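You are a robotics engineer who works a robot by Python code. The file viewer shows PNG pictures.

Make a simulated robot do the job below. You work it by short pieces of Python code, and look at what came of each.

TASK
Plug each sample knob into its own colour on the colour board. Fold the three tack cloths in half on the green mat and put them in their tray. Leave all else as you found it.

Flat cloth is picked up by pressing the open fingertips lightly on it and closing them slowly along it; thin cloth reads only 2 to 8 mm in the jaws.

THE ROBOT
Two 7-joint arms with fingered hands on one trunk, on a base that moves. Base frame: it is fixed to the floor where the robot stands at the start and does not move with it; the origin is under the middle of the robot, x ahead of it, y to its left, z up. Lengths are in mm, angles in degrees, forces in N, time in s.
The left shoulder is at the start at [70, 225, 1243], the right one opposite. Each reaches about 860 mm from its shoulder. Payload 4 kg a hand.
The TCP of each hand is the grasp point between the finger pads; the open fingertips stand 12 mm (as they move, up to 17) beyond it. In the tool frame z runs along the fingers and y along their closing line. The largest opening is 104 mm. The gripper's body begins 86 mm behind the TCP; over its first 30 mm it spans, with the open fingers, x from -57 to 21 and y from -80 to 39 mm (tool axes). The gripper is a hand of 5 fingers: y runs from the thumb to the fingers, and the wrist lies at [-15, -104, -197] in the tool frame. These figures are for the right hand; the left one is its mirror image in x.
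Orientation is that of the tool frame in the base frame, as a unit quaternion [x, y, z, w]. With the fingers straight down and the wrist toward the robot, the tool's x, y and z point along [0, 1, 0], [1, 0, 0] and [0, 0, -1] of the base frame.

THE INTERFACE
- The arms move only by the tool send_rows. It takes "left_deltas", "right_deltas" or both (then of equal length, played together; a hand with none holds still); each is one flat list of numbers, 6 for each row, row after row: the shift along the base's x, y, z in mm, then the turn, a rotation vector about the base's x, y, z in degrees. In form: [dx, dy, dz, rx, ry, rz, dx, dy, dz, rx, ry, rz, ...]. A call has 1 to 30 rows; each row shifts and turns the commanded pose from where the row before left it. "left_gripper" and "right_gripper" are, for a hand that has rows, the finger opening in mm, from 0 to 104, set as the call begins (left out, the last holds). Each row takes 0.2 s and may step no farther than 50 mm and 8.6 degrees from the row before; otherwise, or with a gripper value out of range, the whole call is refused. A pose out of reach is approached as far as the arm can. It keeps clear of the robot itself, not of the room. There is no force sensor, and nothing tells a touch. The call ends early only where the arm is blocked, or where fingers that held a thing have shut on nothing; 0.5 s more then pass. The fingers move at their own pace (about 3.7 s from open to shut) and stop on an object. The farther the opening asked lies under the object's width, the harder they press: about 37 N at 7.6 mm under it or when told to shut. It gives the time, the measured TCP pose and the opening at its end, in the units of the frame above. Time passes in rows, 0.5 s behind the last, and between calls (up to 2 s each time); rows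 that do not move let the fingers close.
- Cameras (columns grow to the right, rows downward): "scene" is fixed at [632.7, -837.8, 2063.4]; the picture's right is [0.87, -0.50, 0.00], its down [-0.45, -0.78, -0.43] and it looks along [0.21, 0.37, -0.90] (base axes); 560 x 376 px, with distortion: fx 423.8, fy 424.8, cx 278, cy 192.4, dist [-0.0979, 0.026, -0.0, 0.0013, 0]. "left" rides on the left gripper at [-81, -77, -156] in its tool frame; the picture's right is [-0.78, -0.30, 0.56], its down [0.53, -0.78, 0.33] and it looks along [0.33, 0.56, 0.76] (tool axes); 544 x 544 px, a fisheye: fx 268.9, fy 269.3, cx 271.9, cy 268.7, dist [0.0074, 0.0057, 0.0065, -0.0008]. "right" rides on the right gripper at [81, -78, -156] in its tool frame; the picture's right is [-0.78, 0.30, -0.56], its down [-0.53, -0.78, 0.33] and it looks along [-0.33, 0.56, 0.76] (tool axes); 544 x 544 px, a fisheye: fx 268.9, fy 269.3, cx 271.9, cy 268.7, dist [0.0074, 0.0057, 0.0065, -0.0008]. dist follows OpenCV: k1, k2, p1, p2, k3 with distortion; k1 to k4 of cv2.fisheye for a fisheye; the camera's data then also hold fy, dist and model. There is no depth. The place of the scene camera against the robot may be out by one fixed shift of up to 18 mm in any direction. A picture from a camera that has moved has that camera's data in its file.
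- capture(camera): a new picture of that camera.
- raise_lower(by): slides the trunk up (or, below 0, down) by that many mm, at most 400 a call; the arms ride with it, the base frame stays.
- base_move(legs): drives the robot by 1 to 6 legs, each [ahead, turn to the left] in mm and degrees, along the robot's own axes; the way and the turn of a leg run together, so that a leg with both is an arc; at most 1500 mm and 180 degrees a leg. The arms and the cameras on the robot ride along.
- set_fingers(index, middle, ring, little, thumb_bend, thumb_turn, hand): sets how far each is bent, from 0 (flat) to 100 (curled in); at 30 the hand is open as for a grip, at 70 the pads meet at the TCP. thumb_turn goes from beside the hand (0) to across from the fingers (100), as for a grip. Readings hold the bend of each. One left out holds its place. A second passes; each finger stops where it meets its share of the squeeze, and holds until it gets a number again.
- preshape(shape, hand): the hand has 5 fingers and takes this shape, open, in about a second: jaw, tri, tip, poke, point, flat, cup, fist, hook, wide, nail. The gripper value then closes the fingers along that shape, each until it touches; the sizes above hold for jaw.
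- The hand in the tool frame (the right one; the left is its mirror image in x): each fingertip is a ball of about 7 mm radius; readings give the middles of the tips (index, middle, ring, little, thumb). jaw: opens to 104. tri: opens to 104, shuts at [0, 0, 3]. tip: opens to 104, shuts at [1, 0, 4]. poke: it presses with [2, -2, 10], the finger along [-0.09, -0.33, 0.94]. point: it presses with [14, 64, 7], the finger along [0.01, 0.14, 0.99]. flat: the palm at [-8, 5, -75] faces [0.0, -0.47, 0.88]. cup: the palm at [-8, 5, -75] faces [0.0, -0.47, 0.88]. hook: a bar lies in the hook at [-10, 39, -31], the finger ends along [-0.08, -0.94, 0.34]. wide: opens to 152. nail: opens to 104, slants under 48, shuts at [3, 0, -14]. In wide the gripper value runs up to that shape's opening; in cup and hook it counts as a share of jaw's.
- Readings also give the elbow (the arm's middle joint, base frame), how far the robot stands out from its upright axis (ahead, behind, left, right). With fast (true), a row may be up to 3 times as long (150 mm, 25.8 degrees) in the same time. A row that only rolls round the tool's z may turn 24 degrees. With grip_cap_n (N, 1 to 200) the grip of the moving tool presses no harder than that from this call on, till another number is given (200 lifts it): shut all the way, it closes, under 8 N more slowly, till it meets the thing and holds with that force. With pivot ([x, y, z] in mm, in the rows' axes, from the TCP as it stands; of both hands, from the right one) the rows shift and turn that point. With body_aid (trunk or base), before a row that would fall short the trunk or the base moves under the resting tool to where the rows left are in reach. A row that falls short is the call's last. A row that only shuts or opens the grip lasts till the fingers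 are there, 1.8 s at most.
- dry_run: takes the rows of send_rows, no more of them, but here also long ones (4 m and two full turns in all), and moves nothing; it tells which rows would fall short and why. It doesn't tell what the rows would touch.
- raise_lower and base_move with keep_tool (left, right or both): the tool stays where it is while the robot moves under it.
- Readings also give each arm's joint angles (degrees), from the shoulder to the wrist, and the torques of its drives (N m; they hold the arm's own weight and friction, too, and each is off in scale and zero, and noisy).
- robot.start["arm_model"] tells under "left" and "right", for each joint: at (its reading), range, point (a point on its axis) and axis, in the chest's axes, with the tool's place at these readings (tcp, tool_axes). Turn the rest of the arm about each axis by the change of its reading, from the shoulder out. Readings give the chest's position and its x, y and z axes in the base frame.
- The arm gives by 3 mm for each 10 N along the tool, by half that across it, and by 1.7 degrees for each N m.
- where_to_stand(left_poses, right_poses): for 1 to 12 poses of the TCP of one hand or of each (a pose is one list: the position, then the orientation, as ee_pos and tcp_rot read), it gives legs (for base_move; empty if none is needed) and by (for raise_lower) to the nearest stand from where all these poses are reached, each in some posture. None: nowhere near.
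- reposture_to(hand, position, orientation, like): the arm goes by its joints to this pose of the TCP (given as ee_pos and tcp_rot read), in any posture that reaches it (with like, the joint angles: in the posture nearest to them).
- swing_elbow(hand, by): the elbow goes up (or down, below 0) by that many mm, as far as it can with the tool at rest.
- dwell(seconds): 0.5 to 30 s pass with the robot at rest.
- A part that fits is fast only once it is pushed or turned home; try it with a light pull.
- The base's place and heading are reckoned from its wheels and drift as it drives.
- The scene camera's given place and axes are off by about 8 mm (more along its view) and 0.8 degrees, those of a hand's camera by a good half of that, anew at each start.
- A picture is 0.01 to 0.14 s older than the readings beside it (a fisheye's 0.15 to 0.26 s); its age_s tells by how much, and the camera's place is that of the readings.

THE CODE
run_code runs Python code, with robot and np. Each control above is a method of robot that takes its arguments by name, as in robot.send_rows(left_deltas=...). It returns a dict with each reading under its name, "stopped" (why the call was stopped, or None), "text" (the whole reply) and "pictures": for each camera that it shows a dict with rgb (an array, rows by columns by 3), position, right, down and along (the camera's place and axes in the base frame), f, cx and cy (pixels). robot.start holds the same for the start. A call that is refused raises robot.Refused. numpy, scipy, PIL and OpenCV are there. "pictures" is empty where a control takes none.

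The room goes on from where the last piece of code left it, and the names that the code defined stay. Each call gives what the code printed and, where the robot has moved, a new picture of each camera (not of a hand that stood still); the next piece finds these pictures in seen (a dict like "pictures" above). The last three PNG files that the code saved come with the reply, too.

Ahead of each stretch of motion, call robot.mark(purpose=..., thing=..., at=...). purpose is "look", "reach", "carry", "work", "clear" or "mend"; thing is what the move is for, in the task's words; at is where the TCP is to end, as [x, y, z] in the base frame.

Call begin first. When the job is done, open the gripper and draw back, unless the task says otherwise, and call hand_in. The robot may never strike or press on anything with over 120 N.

Request:
begin()

```text
The code runs in /workdir/runs/start0.
t: 0.0
left_ee_pos: [588.1, 165.1, 1047.7]
left_tcp_rot: [0.706, 0.708, 0.0, 0.0]
left_gripper_width: 103.7
left_shape: jaw
left_bend: [30.0, 30.0, 30.0, 30.0, 30.0, 97.0]
left_fingertips: [[-6.4, 58.0, 3.5], [11.1, 58.8, 3.3], [28.0, 59.3, -0.3], [43.1, 56.5, -19.0], [0.4, -58.5, 2.0]]
left_joint angles: [51.2, 28.1, -36.2, 106.3, 31.4, -99.9, 40.1]
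left_joint torques: [19.36, 1.46, 4.39, 2.18, -0.3, 0.8, -0.49]
left_elbow: [311.0, 370.0, 1070.0]
right_ee_pos: [528.5, -321.1, 1075.0]
right_tcp_rot: [0.706, 0.708, -0.001, -0.001]
right_gripper_width: 103.7
right_shape: jaw
right_bend: [30.0, 30.0, 30.0, 30.0, 30.0, 97.0]
right_fingertips: [[6.5, 58.3, 3.7], [-11.1, 59.4, 4.1], [-27.7, 59.2, 0.5], [-43.3, 57.3, -19.3], [0.1, -59.4, 1.7]]
right_joint angles: [51.6, 64.9, -37.7, 116.3, -121.3, 83.1, -140.4]
right_joint torques: [10.2, 6.03, 10.62, 1.28, -0.55, -1.03, -0.19]
right_elbow: [198.0, -519.0, 1162.0]
trunk travel left (down, up): [-738.0, 202.0]
robot x, y, heading: [-0.8, -2.4, -0.1]
stands out: [660.0, 270.0, 450.0, 600.0]
chest position: [0.2, -0.1, 1243.3]
chest axes: [[1.0, 0.0, -0.0002], [0.0, 1.0, 0.0001], [0.0002, -0.0001, 1.0]]
at 0 s; pictures: scene, right, left
```

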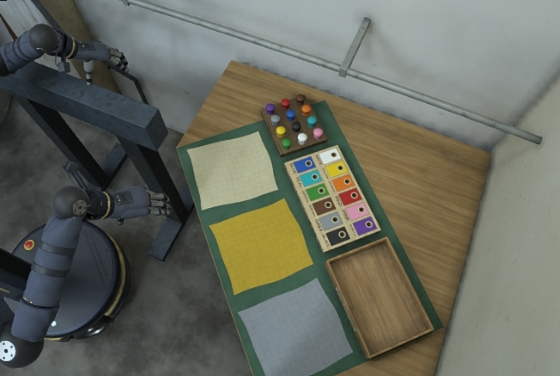

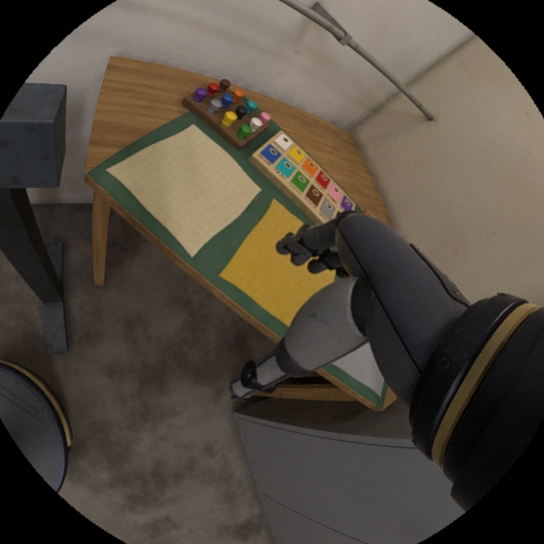

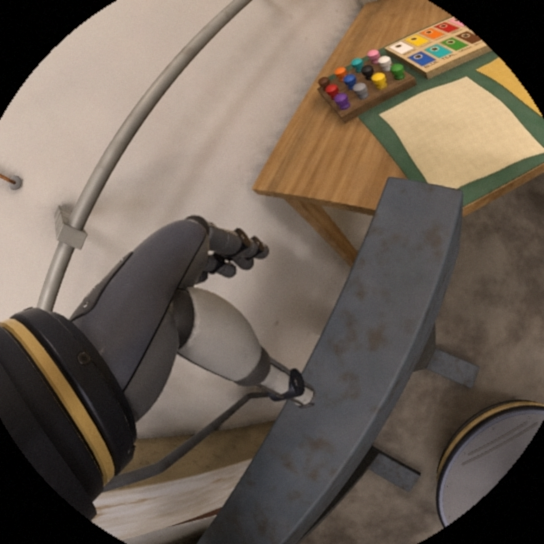

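```python
import cv2, json
from PIL import Image
S=robot.start
print(S.keys())
for k,p in S['pictures'].items():
    print(k,{a:(b if a!='rgb' else b.shape) for a,b in p.items()})
print(S['arm_model'])
def up(img,name,f=3,box=None):
    if box: img=img[box[1]:box[3],box[0]:box[2]]
    im=cv2.resize(np.ascontiguousarray(img),None,fx=f,fy=f,interpolation=cv2.INTER_CUBIC)
    Image.fromarray(im).save(name)
up(S['pictures']['scene']['rgb'],'s0.png',3)
up(S['pictures']['right']['rgb'],'r0.png',2.5)
up(S['pictures']['left']['rgb'],'l0.png',2.5)
```

```text
dict_keys(['stopped', 'text', 't', 'left_ee_pos', 'left_tcp_rot', 'left_gripper_width', 'left_shape', 'left_bend', 'left_fingertips', 'left_joint angles', 'left_joint torques', 'left_elbow', 'right_ee_pos', 'right_tcp_rot', 'right_gripper_width', 'right_shape', 'right_bend', 'right_fingertips', 'right_joint angles', 'right_joint torques', 'right_elbow', 'trunk travel left (down, up)', 'robot x, y, heading', 'stands out', 'chest position', 'chest axes', 'pictures', 'arm_model'])
scene {'position': array([ 632.7, -837.8, 2063.4]), 'right': array([ 0.8662, -0.4997,  0.    ]), 'down': array([-0.4517, -0.783 , -0.4276]), 'along': array([ 0.2137,  0.3704, -0.9039]), 'f': 423.8, 'cx': 278.0, 'cy': 192.4, 'fy': 424.8, 'dist': array([-0.0979,  0.026 , -0.    ,  0.0013,  0.    ]), 'model': 'radial', 'age_s': 0.085, 'rgb': (376, 560, 3)}
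right {'position': array([ 450.7, -239.9, 1230.5]), 'right': array([ 0.2992, -0.7755,  0.5559]), 'down': array([-0.7764, -0.5365, -0.3306]), 'along': array([ 0.5547, -0.3327, -0.7626]), 'f': 268.9, 'cx': 271.9, 'cy': 268.7, 'fy': 269.3, 'dist': array([ 0.0074,  0.0057,  0.0065, -0.0008]), 'model': 'fisheye', 'age_s': 0.192, 'rgb': (544, 544, 3)}
left {'position': array([ 511. ,   83.7, 1203.7]), 'right': array([-0.2952, -0.7769, -0.5561]), 'down': array([-0.7788,  0.5328, -0.3311]), 'along': array([ 0.5535,  0.3354, -0.7623]), 'f': 268.9, 'cx': 271.9, 'cy': 268.7, 'fy': 269.3, 'dist': array([ 0.0074,  0.0057,  0.0065, -0.0008]), 'model': 'fisheye', 'age_s': 0.2, 'rgb': (544, 544, 3)}
{'left': {'at': [51.18, 28.12, -36.24, 106.34, 31.37, -99.89, 40.07], 'range': [[-66.0, 170.0], [-23.0, 147.0], [-147.0, 147.0], [2.0, 144.0], [-164.0, 164.0], [-115.0, 115.0], [-172.0, 172.0]], 'point': [[69.8, 155.1, 0.1], [69.8, 225.1, 0.1], [137.8, 271.8, -54.7], [311.0, 370.2, -173.3], [377.9, 313.5, -122.7], [483.3, 180.1, 1.9], [516.4, 180.2, -42.1]], 'axis': [[0.0, -1.0, 0.0001], [0.6268, 0.0001, 0.7792], [-0.6872, -0.4713, 0.5528], [-0.0743, -0.7114, -0.6989], [-0.5002, 0.6329, -0.591], [-0.5126, -0.7665, -0.387], [-0.6017, -0.0009, 0.7987]], 'slides': [False, False, False, False, False, False, False], 'tcp': [587.8, 165.3, -195.4], 'tool_axes': [[-0.002, 1.0, -0.0004], [1.0, 0.002, -0.0002], [-0.0002, -0.0004, -1.0]]}, 'right': {'at': [51.62, 64.9, -37.73, 116.26, -121.32, 83.09, -140.45], 'range': [[-66.0, 170.0], [-23.0, 147.0], [-147.0, 147.0], [2.0, 144.0], [-164.0, 164.0], [-115.0, 115.0], [-172.0, 172.0]], 'point': [[69.8, -154.9, 0.1], [69.8, -224.9, 0.1], [102.7, -314.6, -26.0], [198.0, -518.6, -81.3], [279.9, -469.6, -47.4], [423.8, -336.1, 29.3], [456.9, -336.0, -14.6]],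 'axis': [[0.0, -1.0, 0.0001], [-0.6208, -0.0001, -0.784], [0.3326, -0.9056, -0.2633], [-0.1816, -0.3354, 0.9244], [0.6827, 0.6335, 0.364], [-0.5102, 0.77, -0.3831], [0.6014, 0.001, -0.799]], 'slides': [False, False, False, False, False, False, False], 'tcp': [528.1, -320.9, -168.0], 'tool_axes': [[-0.0019, 1.0, -0.0002], [1.0, 0.0019, -0.0005], [-0.0005, -0.0002, -1.0]]}}
at 0 s; pictures: s0.png, r0.png, l0.png
```

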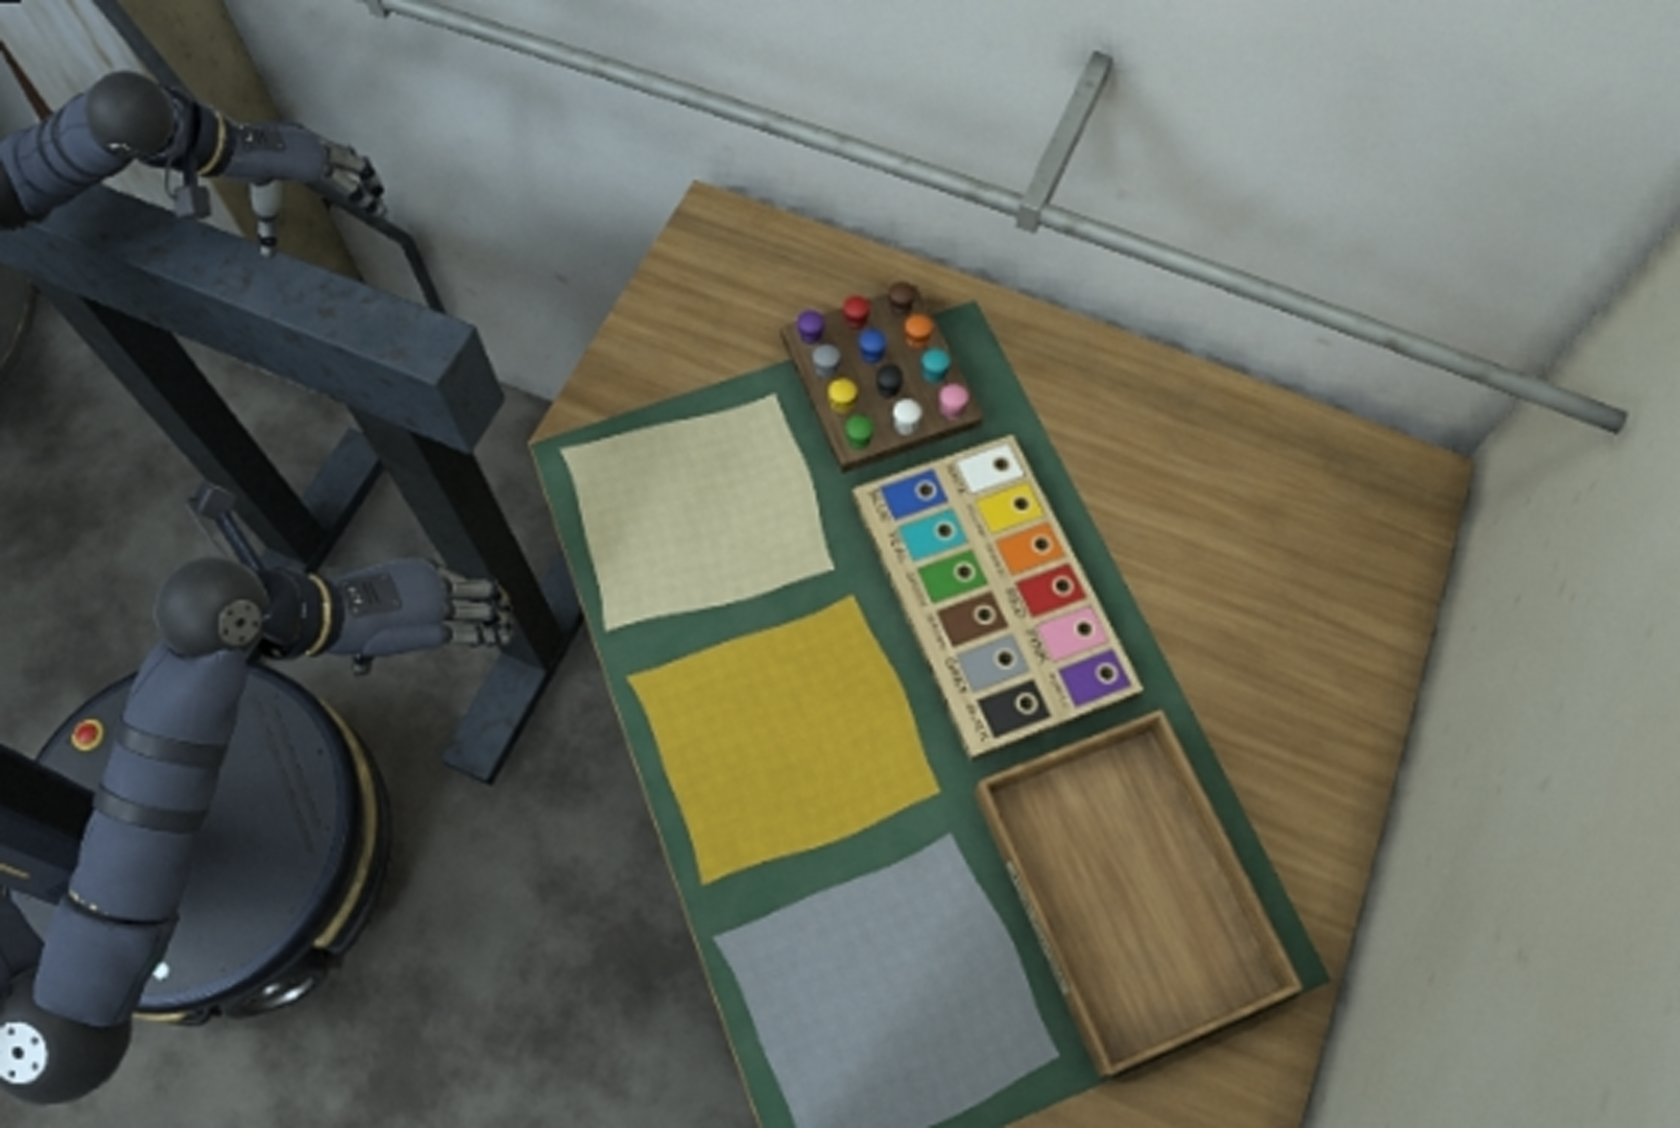

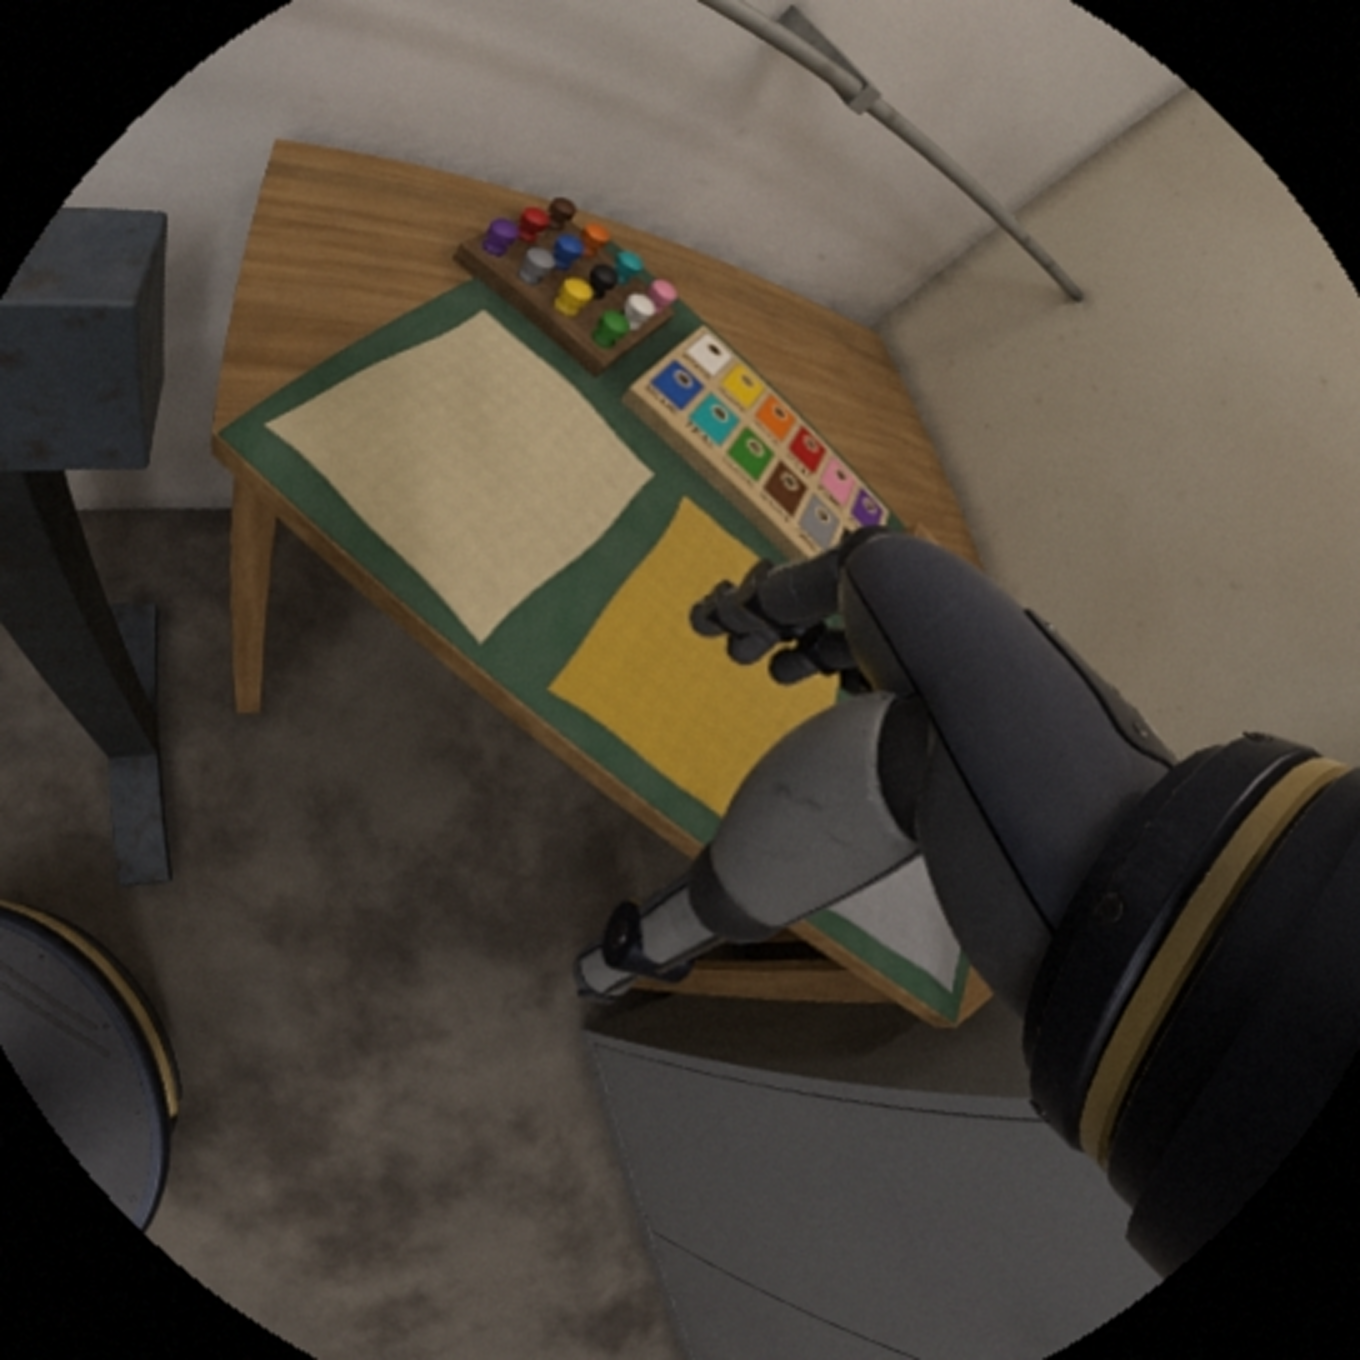

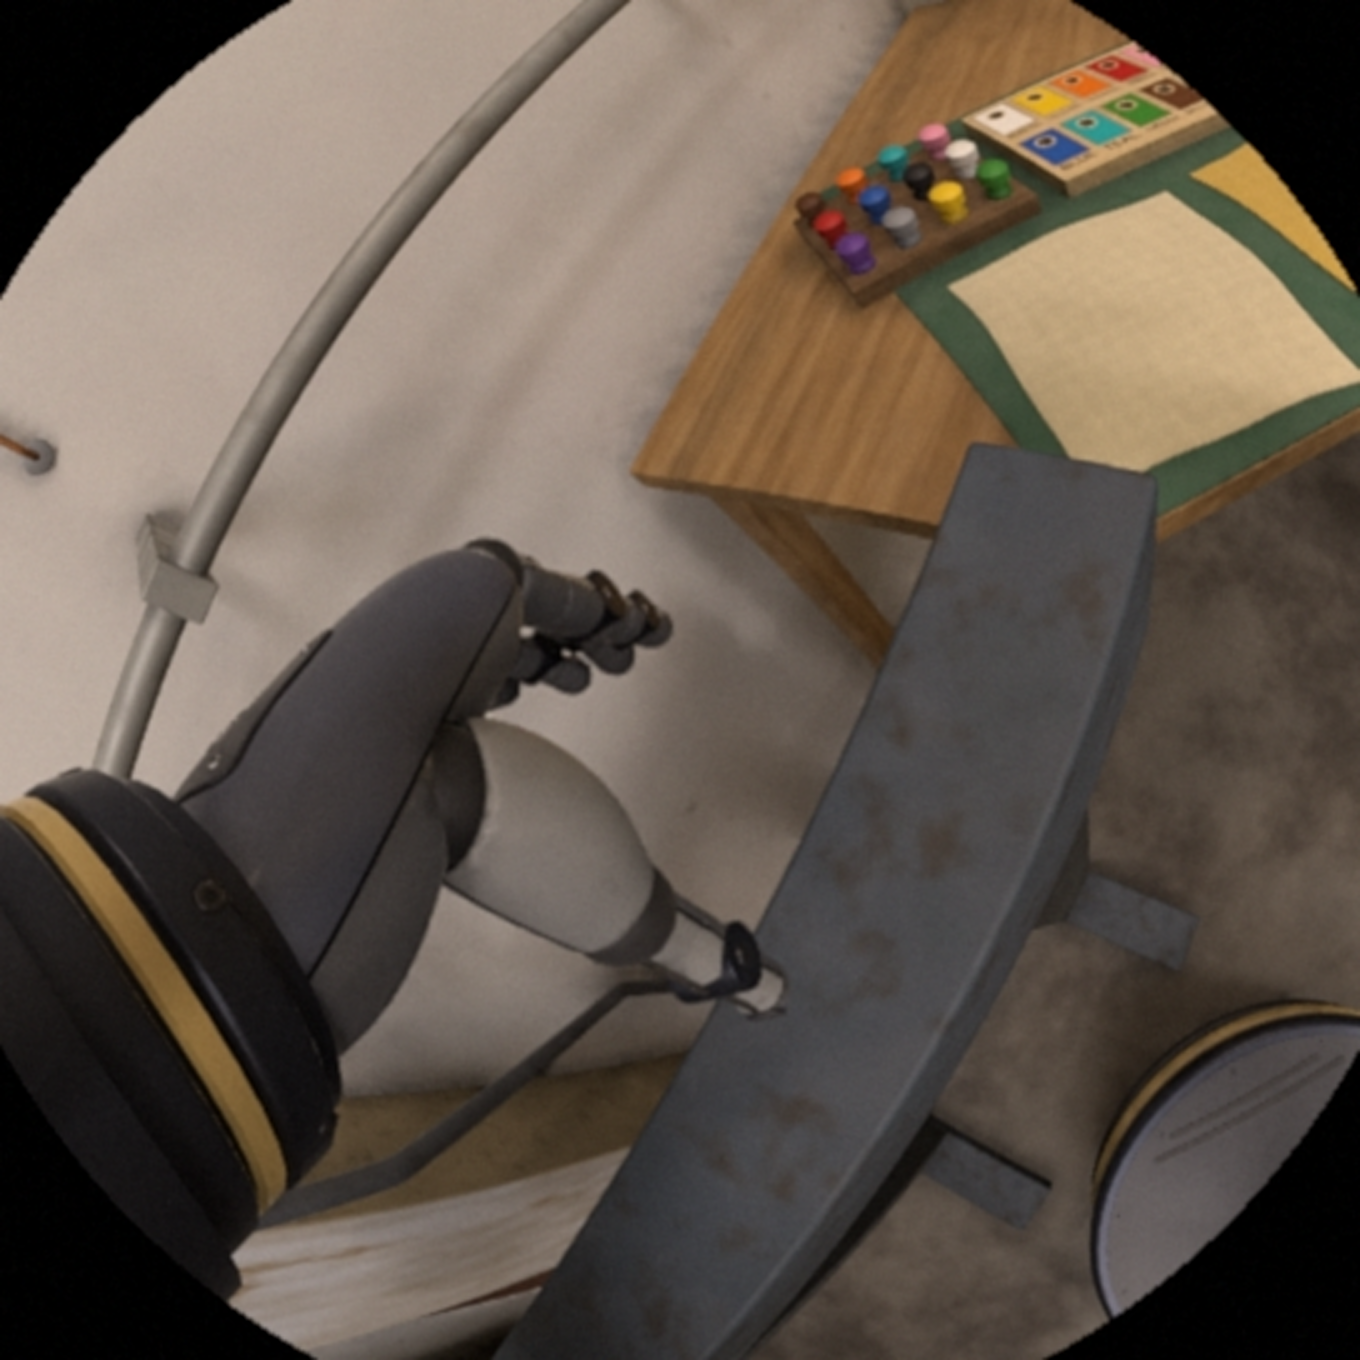

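```python
from scipy.spatial.transform import Rotation as Rot
from scipy.optimize import least_squares
np.set_printoptions(precision=1,suppress=True,linewidth=160)
def camR(p): 
    M=np.array([p['right'],p['down'],p['along']],float)
    u,s,v=np.linalg.svd(M); return u@v
def proj(p,X):
    X=np.atleast_2d(np.array(X,float)); c=(X-p['position'])@camR(p).T
    d=p['dist']
    if p['model']=='fisheye':
        r=np.hypot(c[:,0],c[:,1])+1e-12; th=np.arctan2(r,c[:,2])
        td=th*(1+d[0]*th**2+d[1]*th**4+d[2]*th**6+d[3]*th**8)
        x=c[:,0]/r*td; y=c[:,1]/r*td
    else:
        a=c[:,0]/c[:,2]; b=c[:,1]/c[:,2]; r2=a*a+b*b
        k=1+d[0]*r2+d[1]*r2*r2+d[4]*r2**3
        x=a*k+2*d[2]*a*b+d[3]*(r2+2*a*a); y=b*k+d[2]*(r2+2*b*b)+2*d[3]*a*b
    return np.stack([p['f']*x+p['cx'],p['fy']*y+p['cy']],1)
def ray(p,uv):
    uv=np.atleast_2d(np.array(uv,float)); x=(uv[:,0]-p['cx'])/p['f']; y=(uv[:,1]-p['cy'])/p['fy']; d=p['dist']
    if p['model']=='fisheye':
        td=np.hypot(x,y)+1e-12; th=td.copy()
        for i in range(20): th=td/(1+d[0]*th**2+d[1]*th**4+d[2]*th**6+d[3]*th**8)
        c=np.stack([np.sin(th)*x/td,np.sin(th)*y/td,np.cos(th)],1)
    else:
        a=x.copy();b=y.copy()
        for i in range(20):
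            r2=a*a+b*b;k=1+d[0]*r2+d[1]*r2*r2+d[4]*r2**3
            a,b=(x-2*d[2]*a*b-d[3]*(r2+2*a*a))/k,(y-d[2]*(r2+2*b*b)-2*d[3]*a*b)/k
        c=np.stack([a,b,np.ones_like(a)],1); c/=np.linalg.norm(c,axis=1)[:,None]
    return c@camR(p)
def onz(p,uv,z):
    r=ray(p,uv); t=(z-p['position'][2])/r[:,2]; return p['position']+r*t[:,None]
def tri(obs):
    A=np.zeros((3,3));b=np.zeros(3)
    for p,uv in obs:
        r=ray(p,uv)[0]; M=np.eye(3)-np.outer(r,r); A+=M; b+=M@p['position']
    X=np.linalg.solve(A,b)
    return X,[np.round(proj(p,X)[0]-uv,1) for p,uv in obs]
P0=S['pictures']; sc,r0,l0=P0['scene'],P0['right'],P0['left']
def U(x,y,f): return np.array([(x+.5)/f-.5,(y+.5)/f-.5])
pts={
'tblFL':[(sc,U(694,181,3)),(r0,U(277,141,2.5)),(l0,U(632,470,2.5))],
'tblNL':[(sc,U(528,444,3)),(r0,U(213,433,2.5))],
'tblback':[(sc,U(1474,458,3)),(r0,U(872,328,2.5)),(l0,U(910,12,2.5))],
'c1FL':[(sc,U(777,394,3)),(r0,U(484,311,2.5)),(l0,U(947,287,2.5))],
'c1FR':[(sc,U(834,568,3)),(r0,U(655,475,2.5)),(l0,U(1167,192,2.5))],
'c1NL':[(sc,U(560,449,3)),(r0,U(265,426,2.5))],
'c1NR':[(sc,U(606,629,3)),(r0,U(481,643,2.5))],
'c2FL':[(sc,U(853,595,3)),(r0,U(685,496,2.5)),(l0,U(1191,175,2.5))],
'c2NL':[(sc,U(628,676,3)),(r0,U(548,689,2.5))],
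'blue hole':[(sc,U(926,490,3)),(r0,U(683,381,2.5)),(l0,U(1046,142,2.5))],
'white hole':[(sc,U(1001,464,3)),(r0,U(713,350,2.5)),(l0,U(996,116,2.5))],
'green hole':[(sc,U(964,571,3)),(r0,U(755,448,2.5)),(l0,U(1127,105,2.5))],
'purple':[(sc,U(810,322,3)),(r0,U(503,229,2.5)),(l0,U(853,245,2.5))],
'green':[(sc,U(859,428,3)),(r0,U(613,323,2.5)),(l0,U(995,171,2.5))],
'pink':[(sc,U(954,396,3)),(r0,U(664,290,2.5)),(l0,U(934,134,2.5))],
'trestleA':[(sc,U(474,325,3)),(r0,U(166,212,2.5)),(l0,U(972,444,2.5))],
'trestleB':[(sc,U(436,391,3)),(r0,U(134,303,2.5)),(l0,U(1155,476,2.5))],
'footA':[(sc,U(490,782,3)),(r0,U(170,881,2.5)),(l0,U(1195,920,2.5))],
'pipeclamp':[(sc,U(1028,218,3)),(r0,U(862,97,2.5))],
'pipeend':[(sc,U(1622,422,3)),(r0,U(1078,296,2.5))],
}
for k,o in pts.items(): print(k,*tri(o))
```

```text
tblFL [1045.6  244.2  806.4] [array([-0.2,  4. ]), array([ 2.2, -1.4]), array([-5.2,  1.3])]
tblNL [705.2  -2.7 801.3] [array([0.6, 2.5]), array([-1.9, -4.1])]
tblback [1661.6 -554.7  800.4] [array([-1.2, -1.3]), array([2.7, 1.7]), array([-1.3,  1.7])]
c1FL [975.3 -99.4 818.2] [array([-1.4,  3.7]), array([ 2.2, -1.6]), array([-4.7,  0.2])]
c1FR [ 921.  -324.9  822.7] [array([-1.7,  3. ]), array([ 1.5, -1.5]), array([-3.6, -0.3])]
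c1NL [733.9 -31.5 806.2] [array([0.5, 2.7]), array([-1.8, -4.4])]
c1NR [ 679.2 -266.4  823.4] [array([-0.8,  2.6]), array([-0.6, -4.9])]
c2FL [ 923.3 -361.1  822.4] [array([-1.8,  2.6]), array([ 1.9, -1. ]), array([-3.6, -0. ])]
c2NL [ 676.7 -324.4  823.5] [array([-0.8,  2.1]), array([-0.3, -4.1])]
blue hole [1053.  -299.8  837.4] [array([-1.5,  3. ]), array([ 2.1, -1.3]), array([-3.4,  0.7])]
white hole [1144.8 -311.3  836.2] [array([-1.3,  2.4]), array([ 2.3, -0.7]), array([-3.,  1.])]
green hole [1036.7 -402.6  839. ] [array([-1.6,  2.5]), array([ 2.1, -0.9]), array([-3.1,  0.7])]
purple [1044.2  -58.2  862.7] [array([-1.2,  3.5]), array([ 2.6, -1. ]), array([-4.9,  0.7])]
green [1019.7 -208.6  863.3] [array([-1.7,  3.3]), array([ 2.7, -1. ]), array([-4.7,  0.6])]
pink [1135.2 -224.4  862.8] [array([-1.3,  2.9]), array([ 2.3, -0.5]), array([-3.8,  0.7])]
trestleA [694.2  32.3 983. ] [array([-1.3,  5.4]), array([ 1. , -4.1]), array([-11.4,  -2.7])]
trestleB [630.5 -17.3 983.9] [array([-1.7,  3.4]), array([ 0.8, -3.5]), array([-7.8, -3.1])]
footA [421.9 -62.6  70.5] [array([-1.9,  2.1]), array([-0.2, -3. ]), array([ 0.1, -0.9])]
pipeclamp [1187.  -235.4 1150.6] [array([0.1, 0.4]), array([-0.1, -0.5])]
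pipeend [1528.  -673.9 1145.3] [array([-0.1, -1. ]), array([0.1, 0.7])]
at 0 s; pictures: none, as the robot has not moved
```

```python
def ortho(p,z,x0,x1,y0,y1,res=1.5,grid=100,name=None,interp=cv2.INTER_CUBIC):
    # picture: up = +x, left = +y
    xs=np.arange(x1,x0,-res); ys=np.arange(y1,y0,-res)
    XX,YY=np.meshgrid(xs,ys,indexing='ij')
    W=np.stack([XX.ravel(),YY.ravel(),np.full(XX.size,z)],1)
    uv=proj(p,W).astype(np.float32)
    c=(W-p['position'])@camR(p).T
    bad=(c[:,2]/np.linalg.norm(c,axis=1))<(0.3 if p['model']=='fisheye' else 0.7)
    uv[bad]=-100
    im=cv2.remap(np.ascontiguousarray(p['rgb']),uv[:,0].reshape(XX.shape),uv[:,1].reshape(XX.shape),interp)
    if grid:
        ov=im.copy()
        for x in np.arange(np.ceil(x0/grid)*grid,x1,grid):
            r=int(round((x1-x)/res)); cv2.line(ov,(0,r),(im.shape[1],r),(255,255,255),1)
        for y in np.arange(np.ceil(y0/grid)*grid,y1,grid):
            c=int(round((y1-y)/res)); cv2.line(ov,(c,0),(c,im.shape[0]),(255,255,255),1)
        im=cv2.addWeighted(im,.7,ov,.3,0)
        for x in np.arange(np.ceil(x0/grid)*grid,x1,grid):
            r=int(round((x1-x)/res)); cv2.putText(im,str(int(x)),(2,r-2),0,.4,(255,255,0),1)
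        for y in np.arange(np.ceil(y0/grid)*grid,y1,grid):
            c=int(round((y1-y)/res)); cv2.putText(im,str(int(y)),(c+2,12),0,.4,(255,255,0),1)
    if name: Image.fromarray(im).save(name)
    return im
ortho(sc,818,300,1700,-1250,400,1.3,name='o1.png')
ortho(r0,0,-400,1400,-1600,600,1.8,name='o2.png')
ortho(sc,0,-500,1400,-1400,900,1.8,name='o3.png');
```

```text
at 0 s; pictures: o1.png, o2.png, o3.png
```

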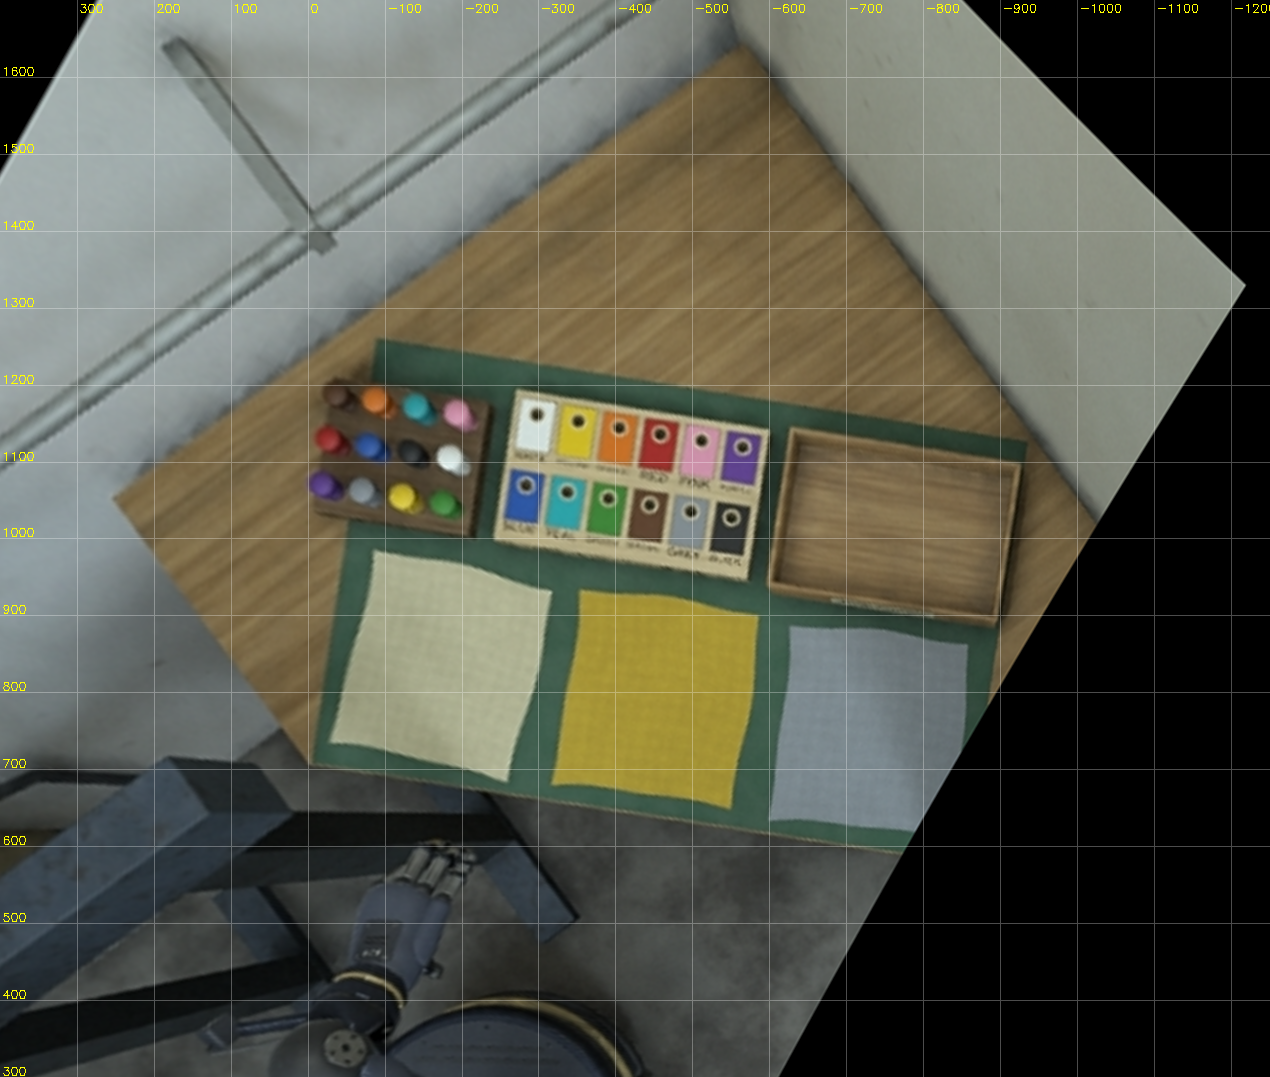

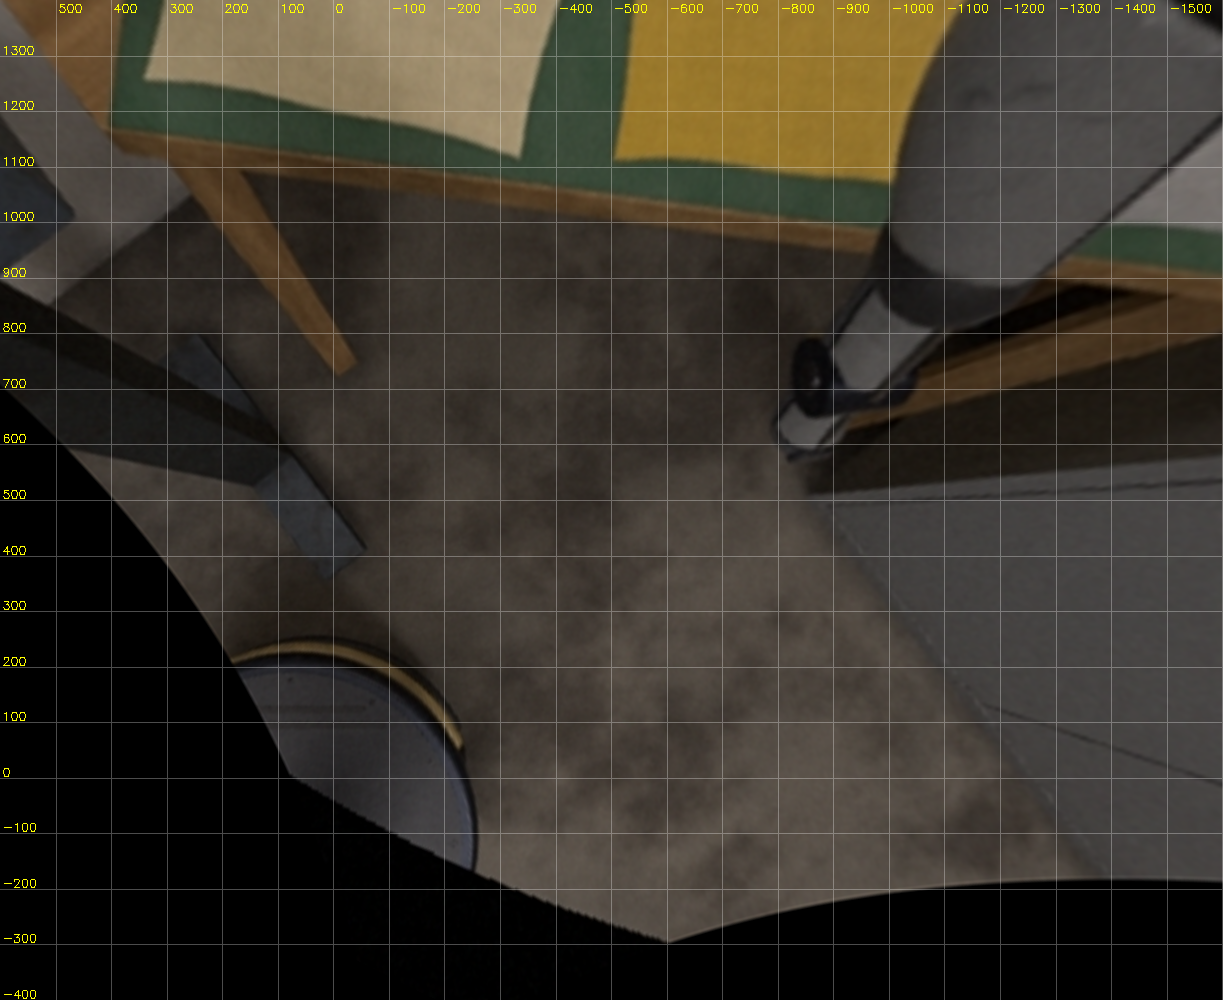

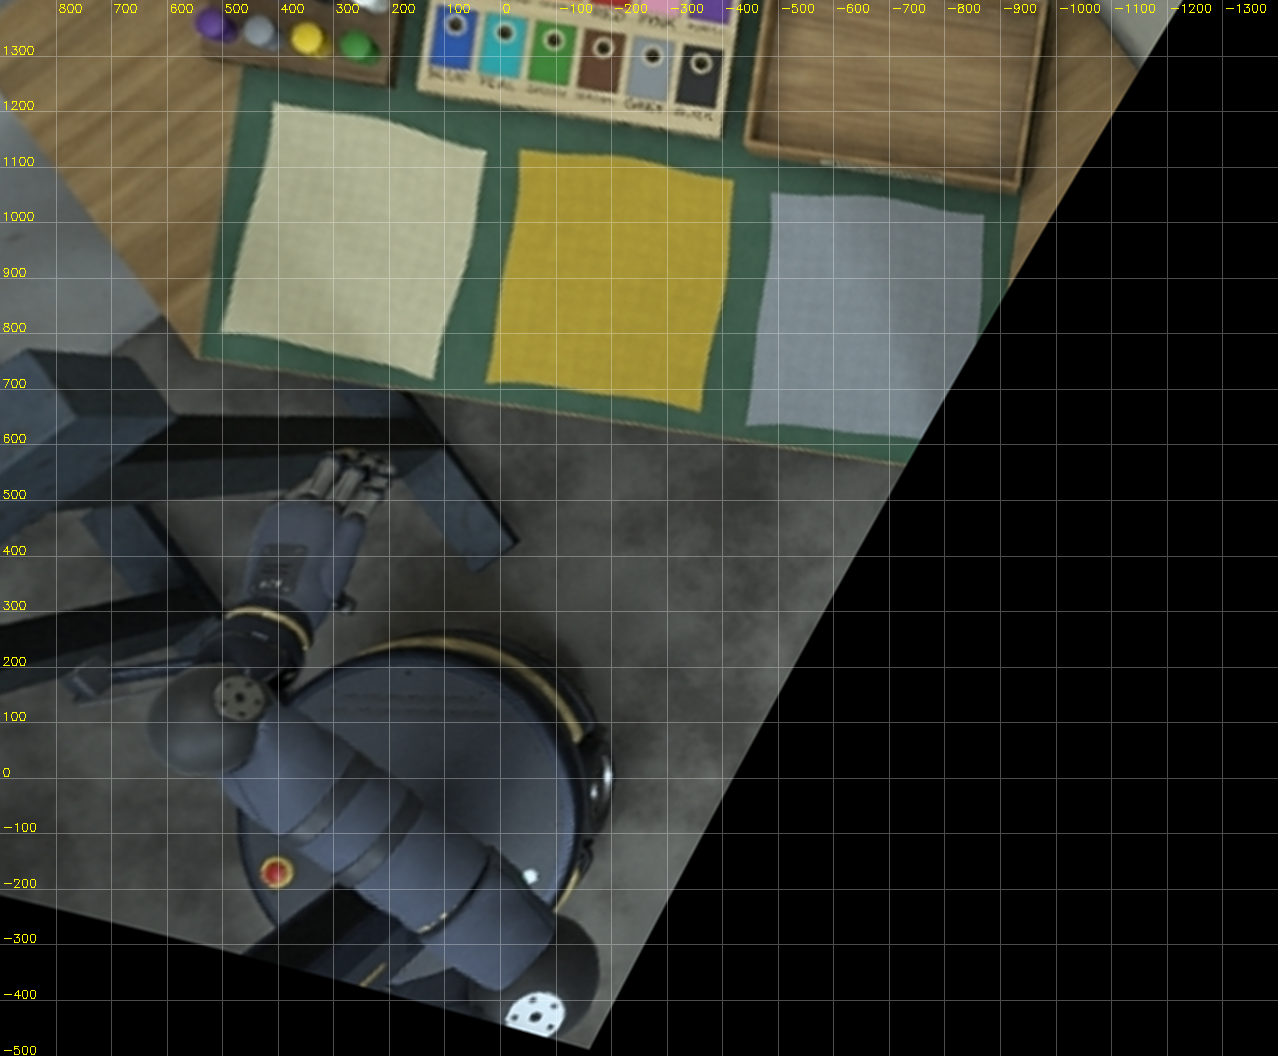

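```python
# cabinet edge
B=onz(r0,U(586,1030,2.5),0)[0];print('cab corner',B, onz(r0,U(690,1355,2.5),0))
for z in range(0,2001,200): print(z,(proj(r0,[B[0],B[1],z])[0]+.5)*2.5)
up(r0['rgb'],'a.png',5,(220,330,470,544))
print(robot.where_to_stand(left_poses=[[1175,-55,865,0.755,0.655,0,0],[1090,-565,865,0.755,0.655,0,0],[1000,-550,865,0.755,0.655,0,0]]))
```

```text
cab corner [ 509.8 -862.     0. ] [[ -170.1 -1388.5     0. ]]
0 [ 586.5 1030.5]
200 [ 638.2 1043.8]
400 [ 707.4 1059.4]
600 [ 802.5 1076.6]
800 [ 935.2 1092.9]
1000 [1117.5 1100.8]
1200 [1351.6 1087.2]
1400 [1621.7 1040.5]
1600 [1897.7  959.2]
1800 [2146.7  852. ]
2000 [2349.3  733.3]
{'stopped': None, 'text': 'legs: [[0.0, -36.9], [750.0, 0.0], [0.0, 36.9]]\nby: 0.0', 'legs': [[0.0, -36.9], [750.0, 0.0], [0.0, 36.9]], 'by': 0.0, 'pictures': {}}
at 0 s; pictures: scene, a.png
```

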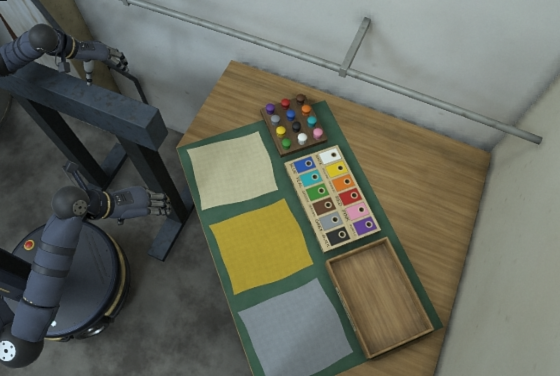

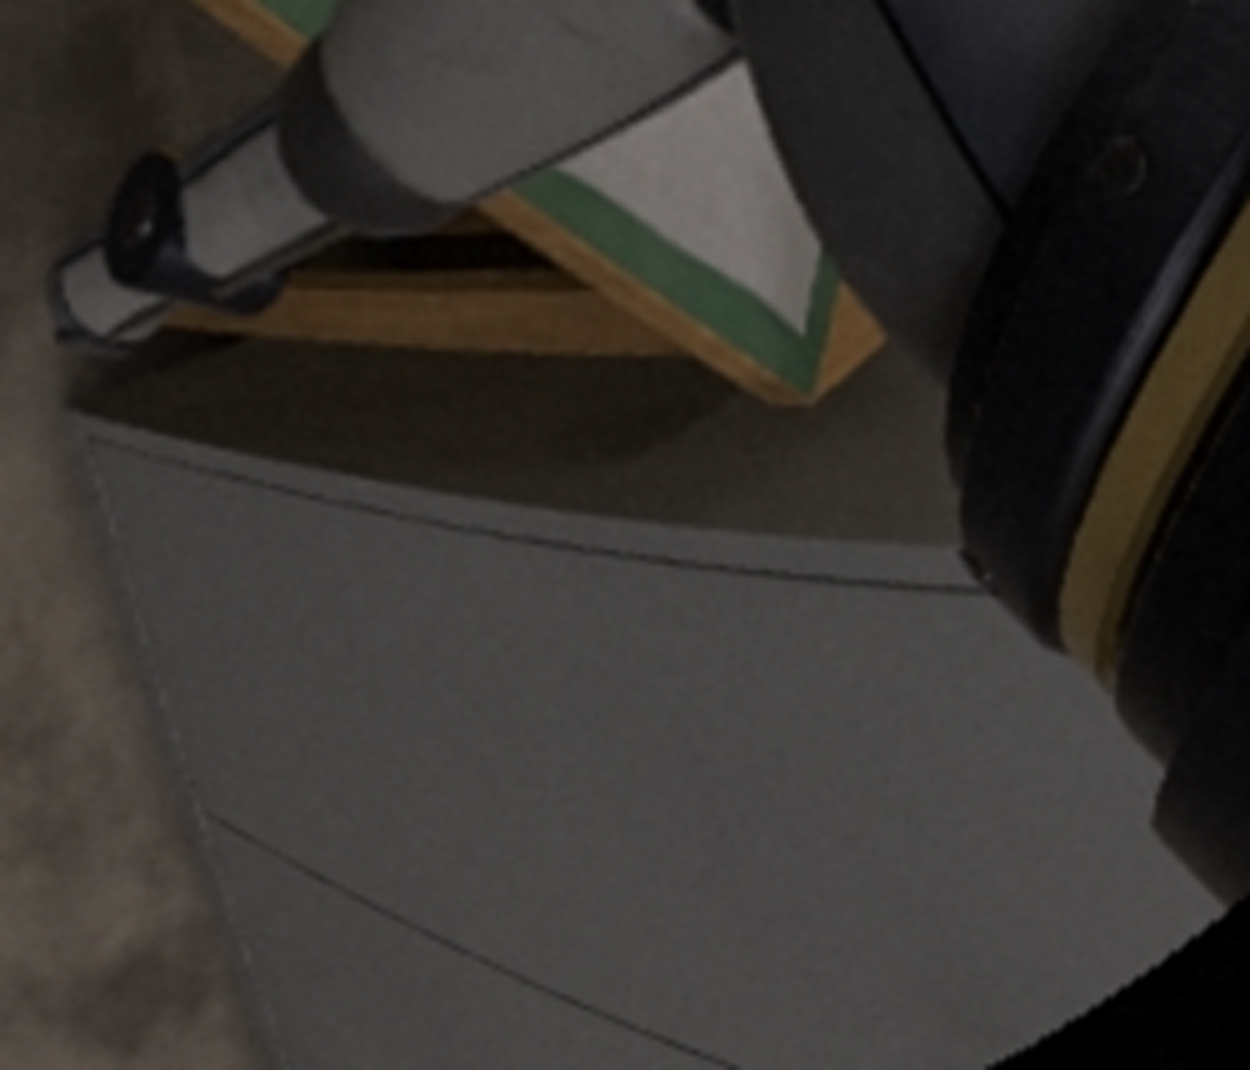

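```python
AM=S['arm_model']
def fk(side,q,chest=np.zeros(3),CR=np.eye(3)):
    m=AM[side]; R=np.eye(3); t=np.zeros(3); P=[];A=[]
    for i in range(7):
        a=np.array(m['axis'][i]);a/=np.linalg.norm(a); p=np.array(m['point'][i])
        P.append(R@p+t);A.append(R@a)
        Ri=Rot.from_rotvec(a*np.radians(q[i]-m['at'][i])).as_matrix()
        t=R@(p-Ri@p)+t; R=R@Ri
    tcp=R@np.array(m['tcp'])+t; TR=R@np.array(m['tool_axes']).T
    return chest+CR@tcp, CR@TR, chest+np.array(P)@CR.T, np.array(A)@CR.T
def Rz(d): return Rot.from_euler('z',d,degrees=True).as_matrix()
R0=np.array([[0,1,0],[1,0,0],[0,0,-1.]]).T
def toolR(yaw,pitch=0,roll=0):
    # pitch>0: wrist lower and further back; roll>0: wrist to the right
    return Rz(yaw)@Rot.from_euler('x',roll,degrees=True).as_matrix()@Rot.from_euler('y',-pitch,degrees=True).as_matrix()@R0
def ik(side,pos,R,q0,chest,CR=np.eye(3),elbow=None,w=0.02):
    rg=np.array(AM[side]['range'])
    def f(q):
        p,T,P,A=fk(side,q,chest,CR)
        r=[p-pos,Rot.from_matrix(T@R.T).as_rotvec()*300]
        r.append((q-q0)*w if elbow is None else np.r_[(P[3]-elbow)*w,(q-q0)*0.002])
        return np.concatenate(r)
    s=least_squares(f,np.clip(q0,rg[:,0]+1.1,rg[:,1]-1.1),bounds=(rg[:,0]+1,rg[:,1]-1))
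    return s.x,np.linalg.norm(s.fun[:6]),fk(side,s.x,chest,CR)[2]
print(toolR(0,20)@np.array([15,-104,-197]),toolR(0,0,20)@np.array([15,-104,-197]))
# pipe: planes through each camera
def plane(p,uvs):
    r=ray(p,uvs); n=np.linalg.svd(r)[2][-1]; return n,n@p['position']
n1,d1=plane(sc,[U(450,22,3),U(700,104,3),U(950,186,3),U(1300,308,3),U(1600,414,3)])
n2,d2=plane(l0,[U(600,5,2.5),U(450,150,2.5),U(300,345,2.5),U(205,530,2.5),U(125,720,2.5)])
n3,d3=plane(r0,[U(730,3,2.5),U(830,72,2.5),U(950,172,2.5),U(1070,288,2.5)])
for y in (300,0,-300):
    print([np.linalg.solve(np.array([a,b,[0,1,0]]),[c,d,y]) for a,c,b,d in((n1,d1,n2,d2),(n1,d1,n3,d3))])
print(robot.dry_run(right_deltas=[-60,170,0,0,0,20])['text'])
print(tri([(r0,U(166,212,2.5)),(l0,U(972,444,2.5))]),tri([(r0,U(134,303,2.5)),(l0,U(1155,476,2.5))]))
print(tri([(sc,U(474,325,3)),(r0,U(166,212,2.5))]),tri([(sc,U(474,325,3)),(l0,U(972,444,2.5))]))
up(sc['rgb'],'a.png',6,(0,0,200,200))
```

```text
[-165.1   15.   149.5] [-104.   -53.3  190.2]
[array([ 807.5,  300. , 1151.4]), array([ 801.3,  300. , 1157.1])]
[array([1021.6,    0. , 1154.9]), array([1023.7,    0. , 1153. ])]
[array([1235.7, -300. , 1158.3]), array([1246.1, -300. , 1148.9])]
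every row is in reach
right fingertips at the last pose, as now bent (base frame): [[521.0, -125.0, 1072.0], [528.0, -141.0, 1071.0], [533.0, -157.0, 1075.0], [537.0, -172.0, 1094.0], [413.0, -171.0, 1073.0]]
(array([684.8,  24.8, 982.9]), [array([-0.7,  0.8]), array([-0.7, -1.3])]) (array([624.7, -21.5, 983.6]), [array([-0.6,  0.7]), array([-0.5, -1.1])])
(array([708.4,  57. , 962.9]), [array([1.4, 1.8]), array([-2.8, -3.3])]) (array([694.2,  32.1, 988.9]), [array([-1.8,  4.3]), array([-12.8,  -6.2])])
at 0 s; pictures: scene, a.png
```

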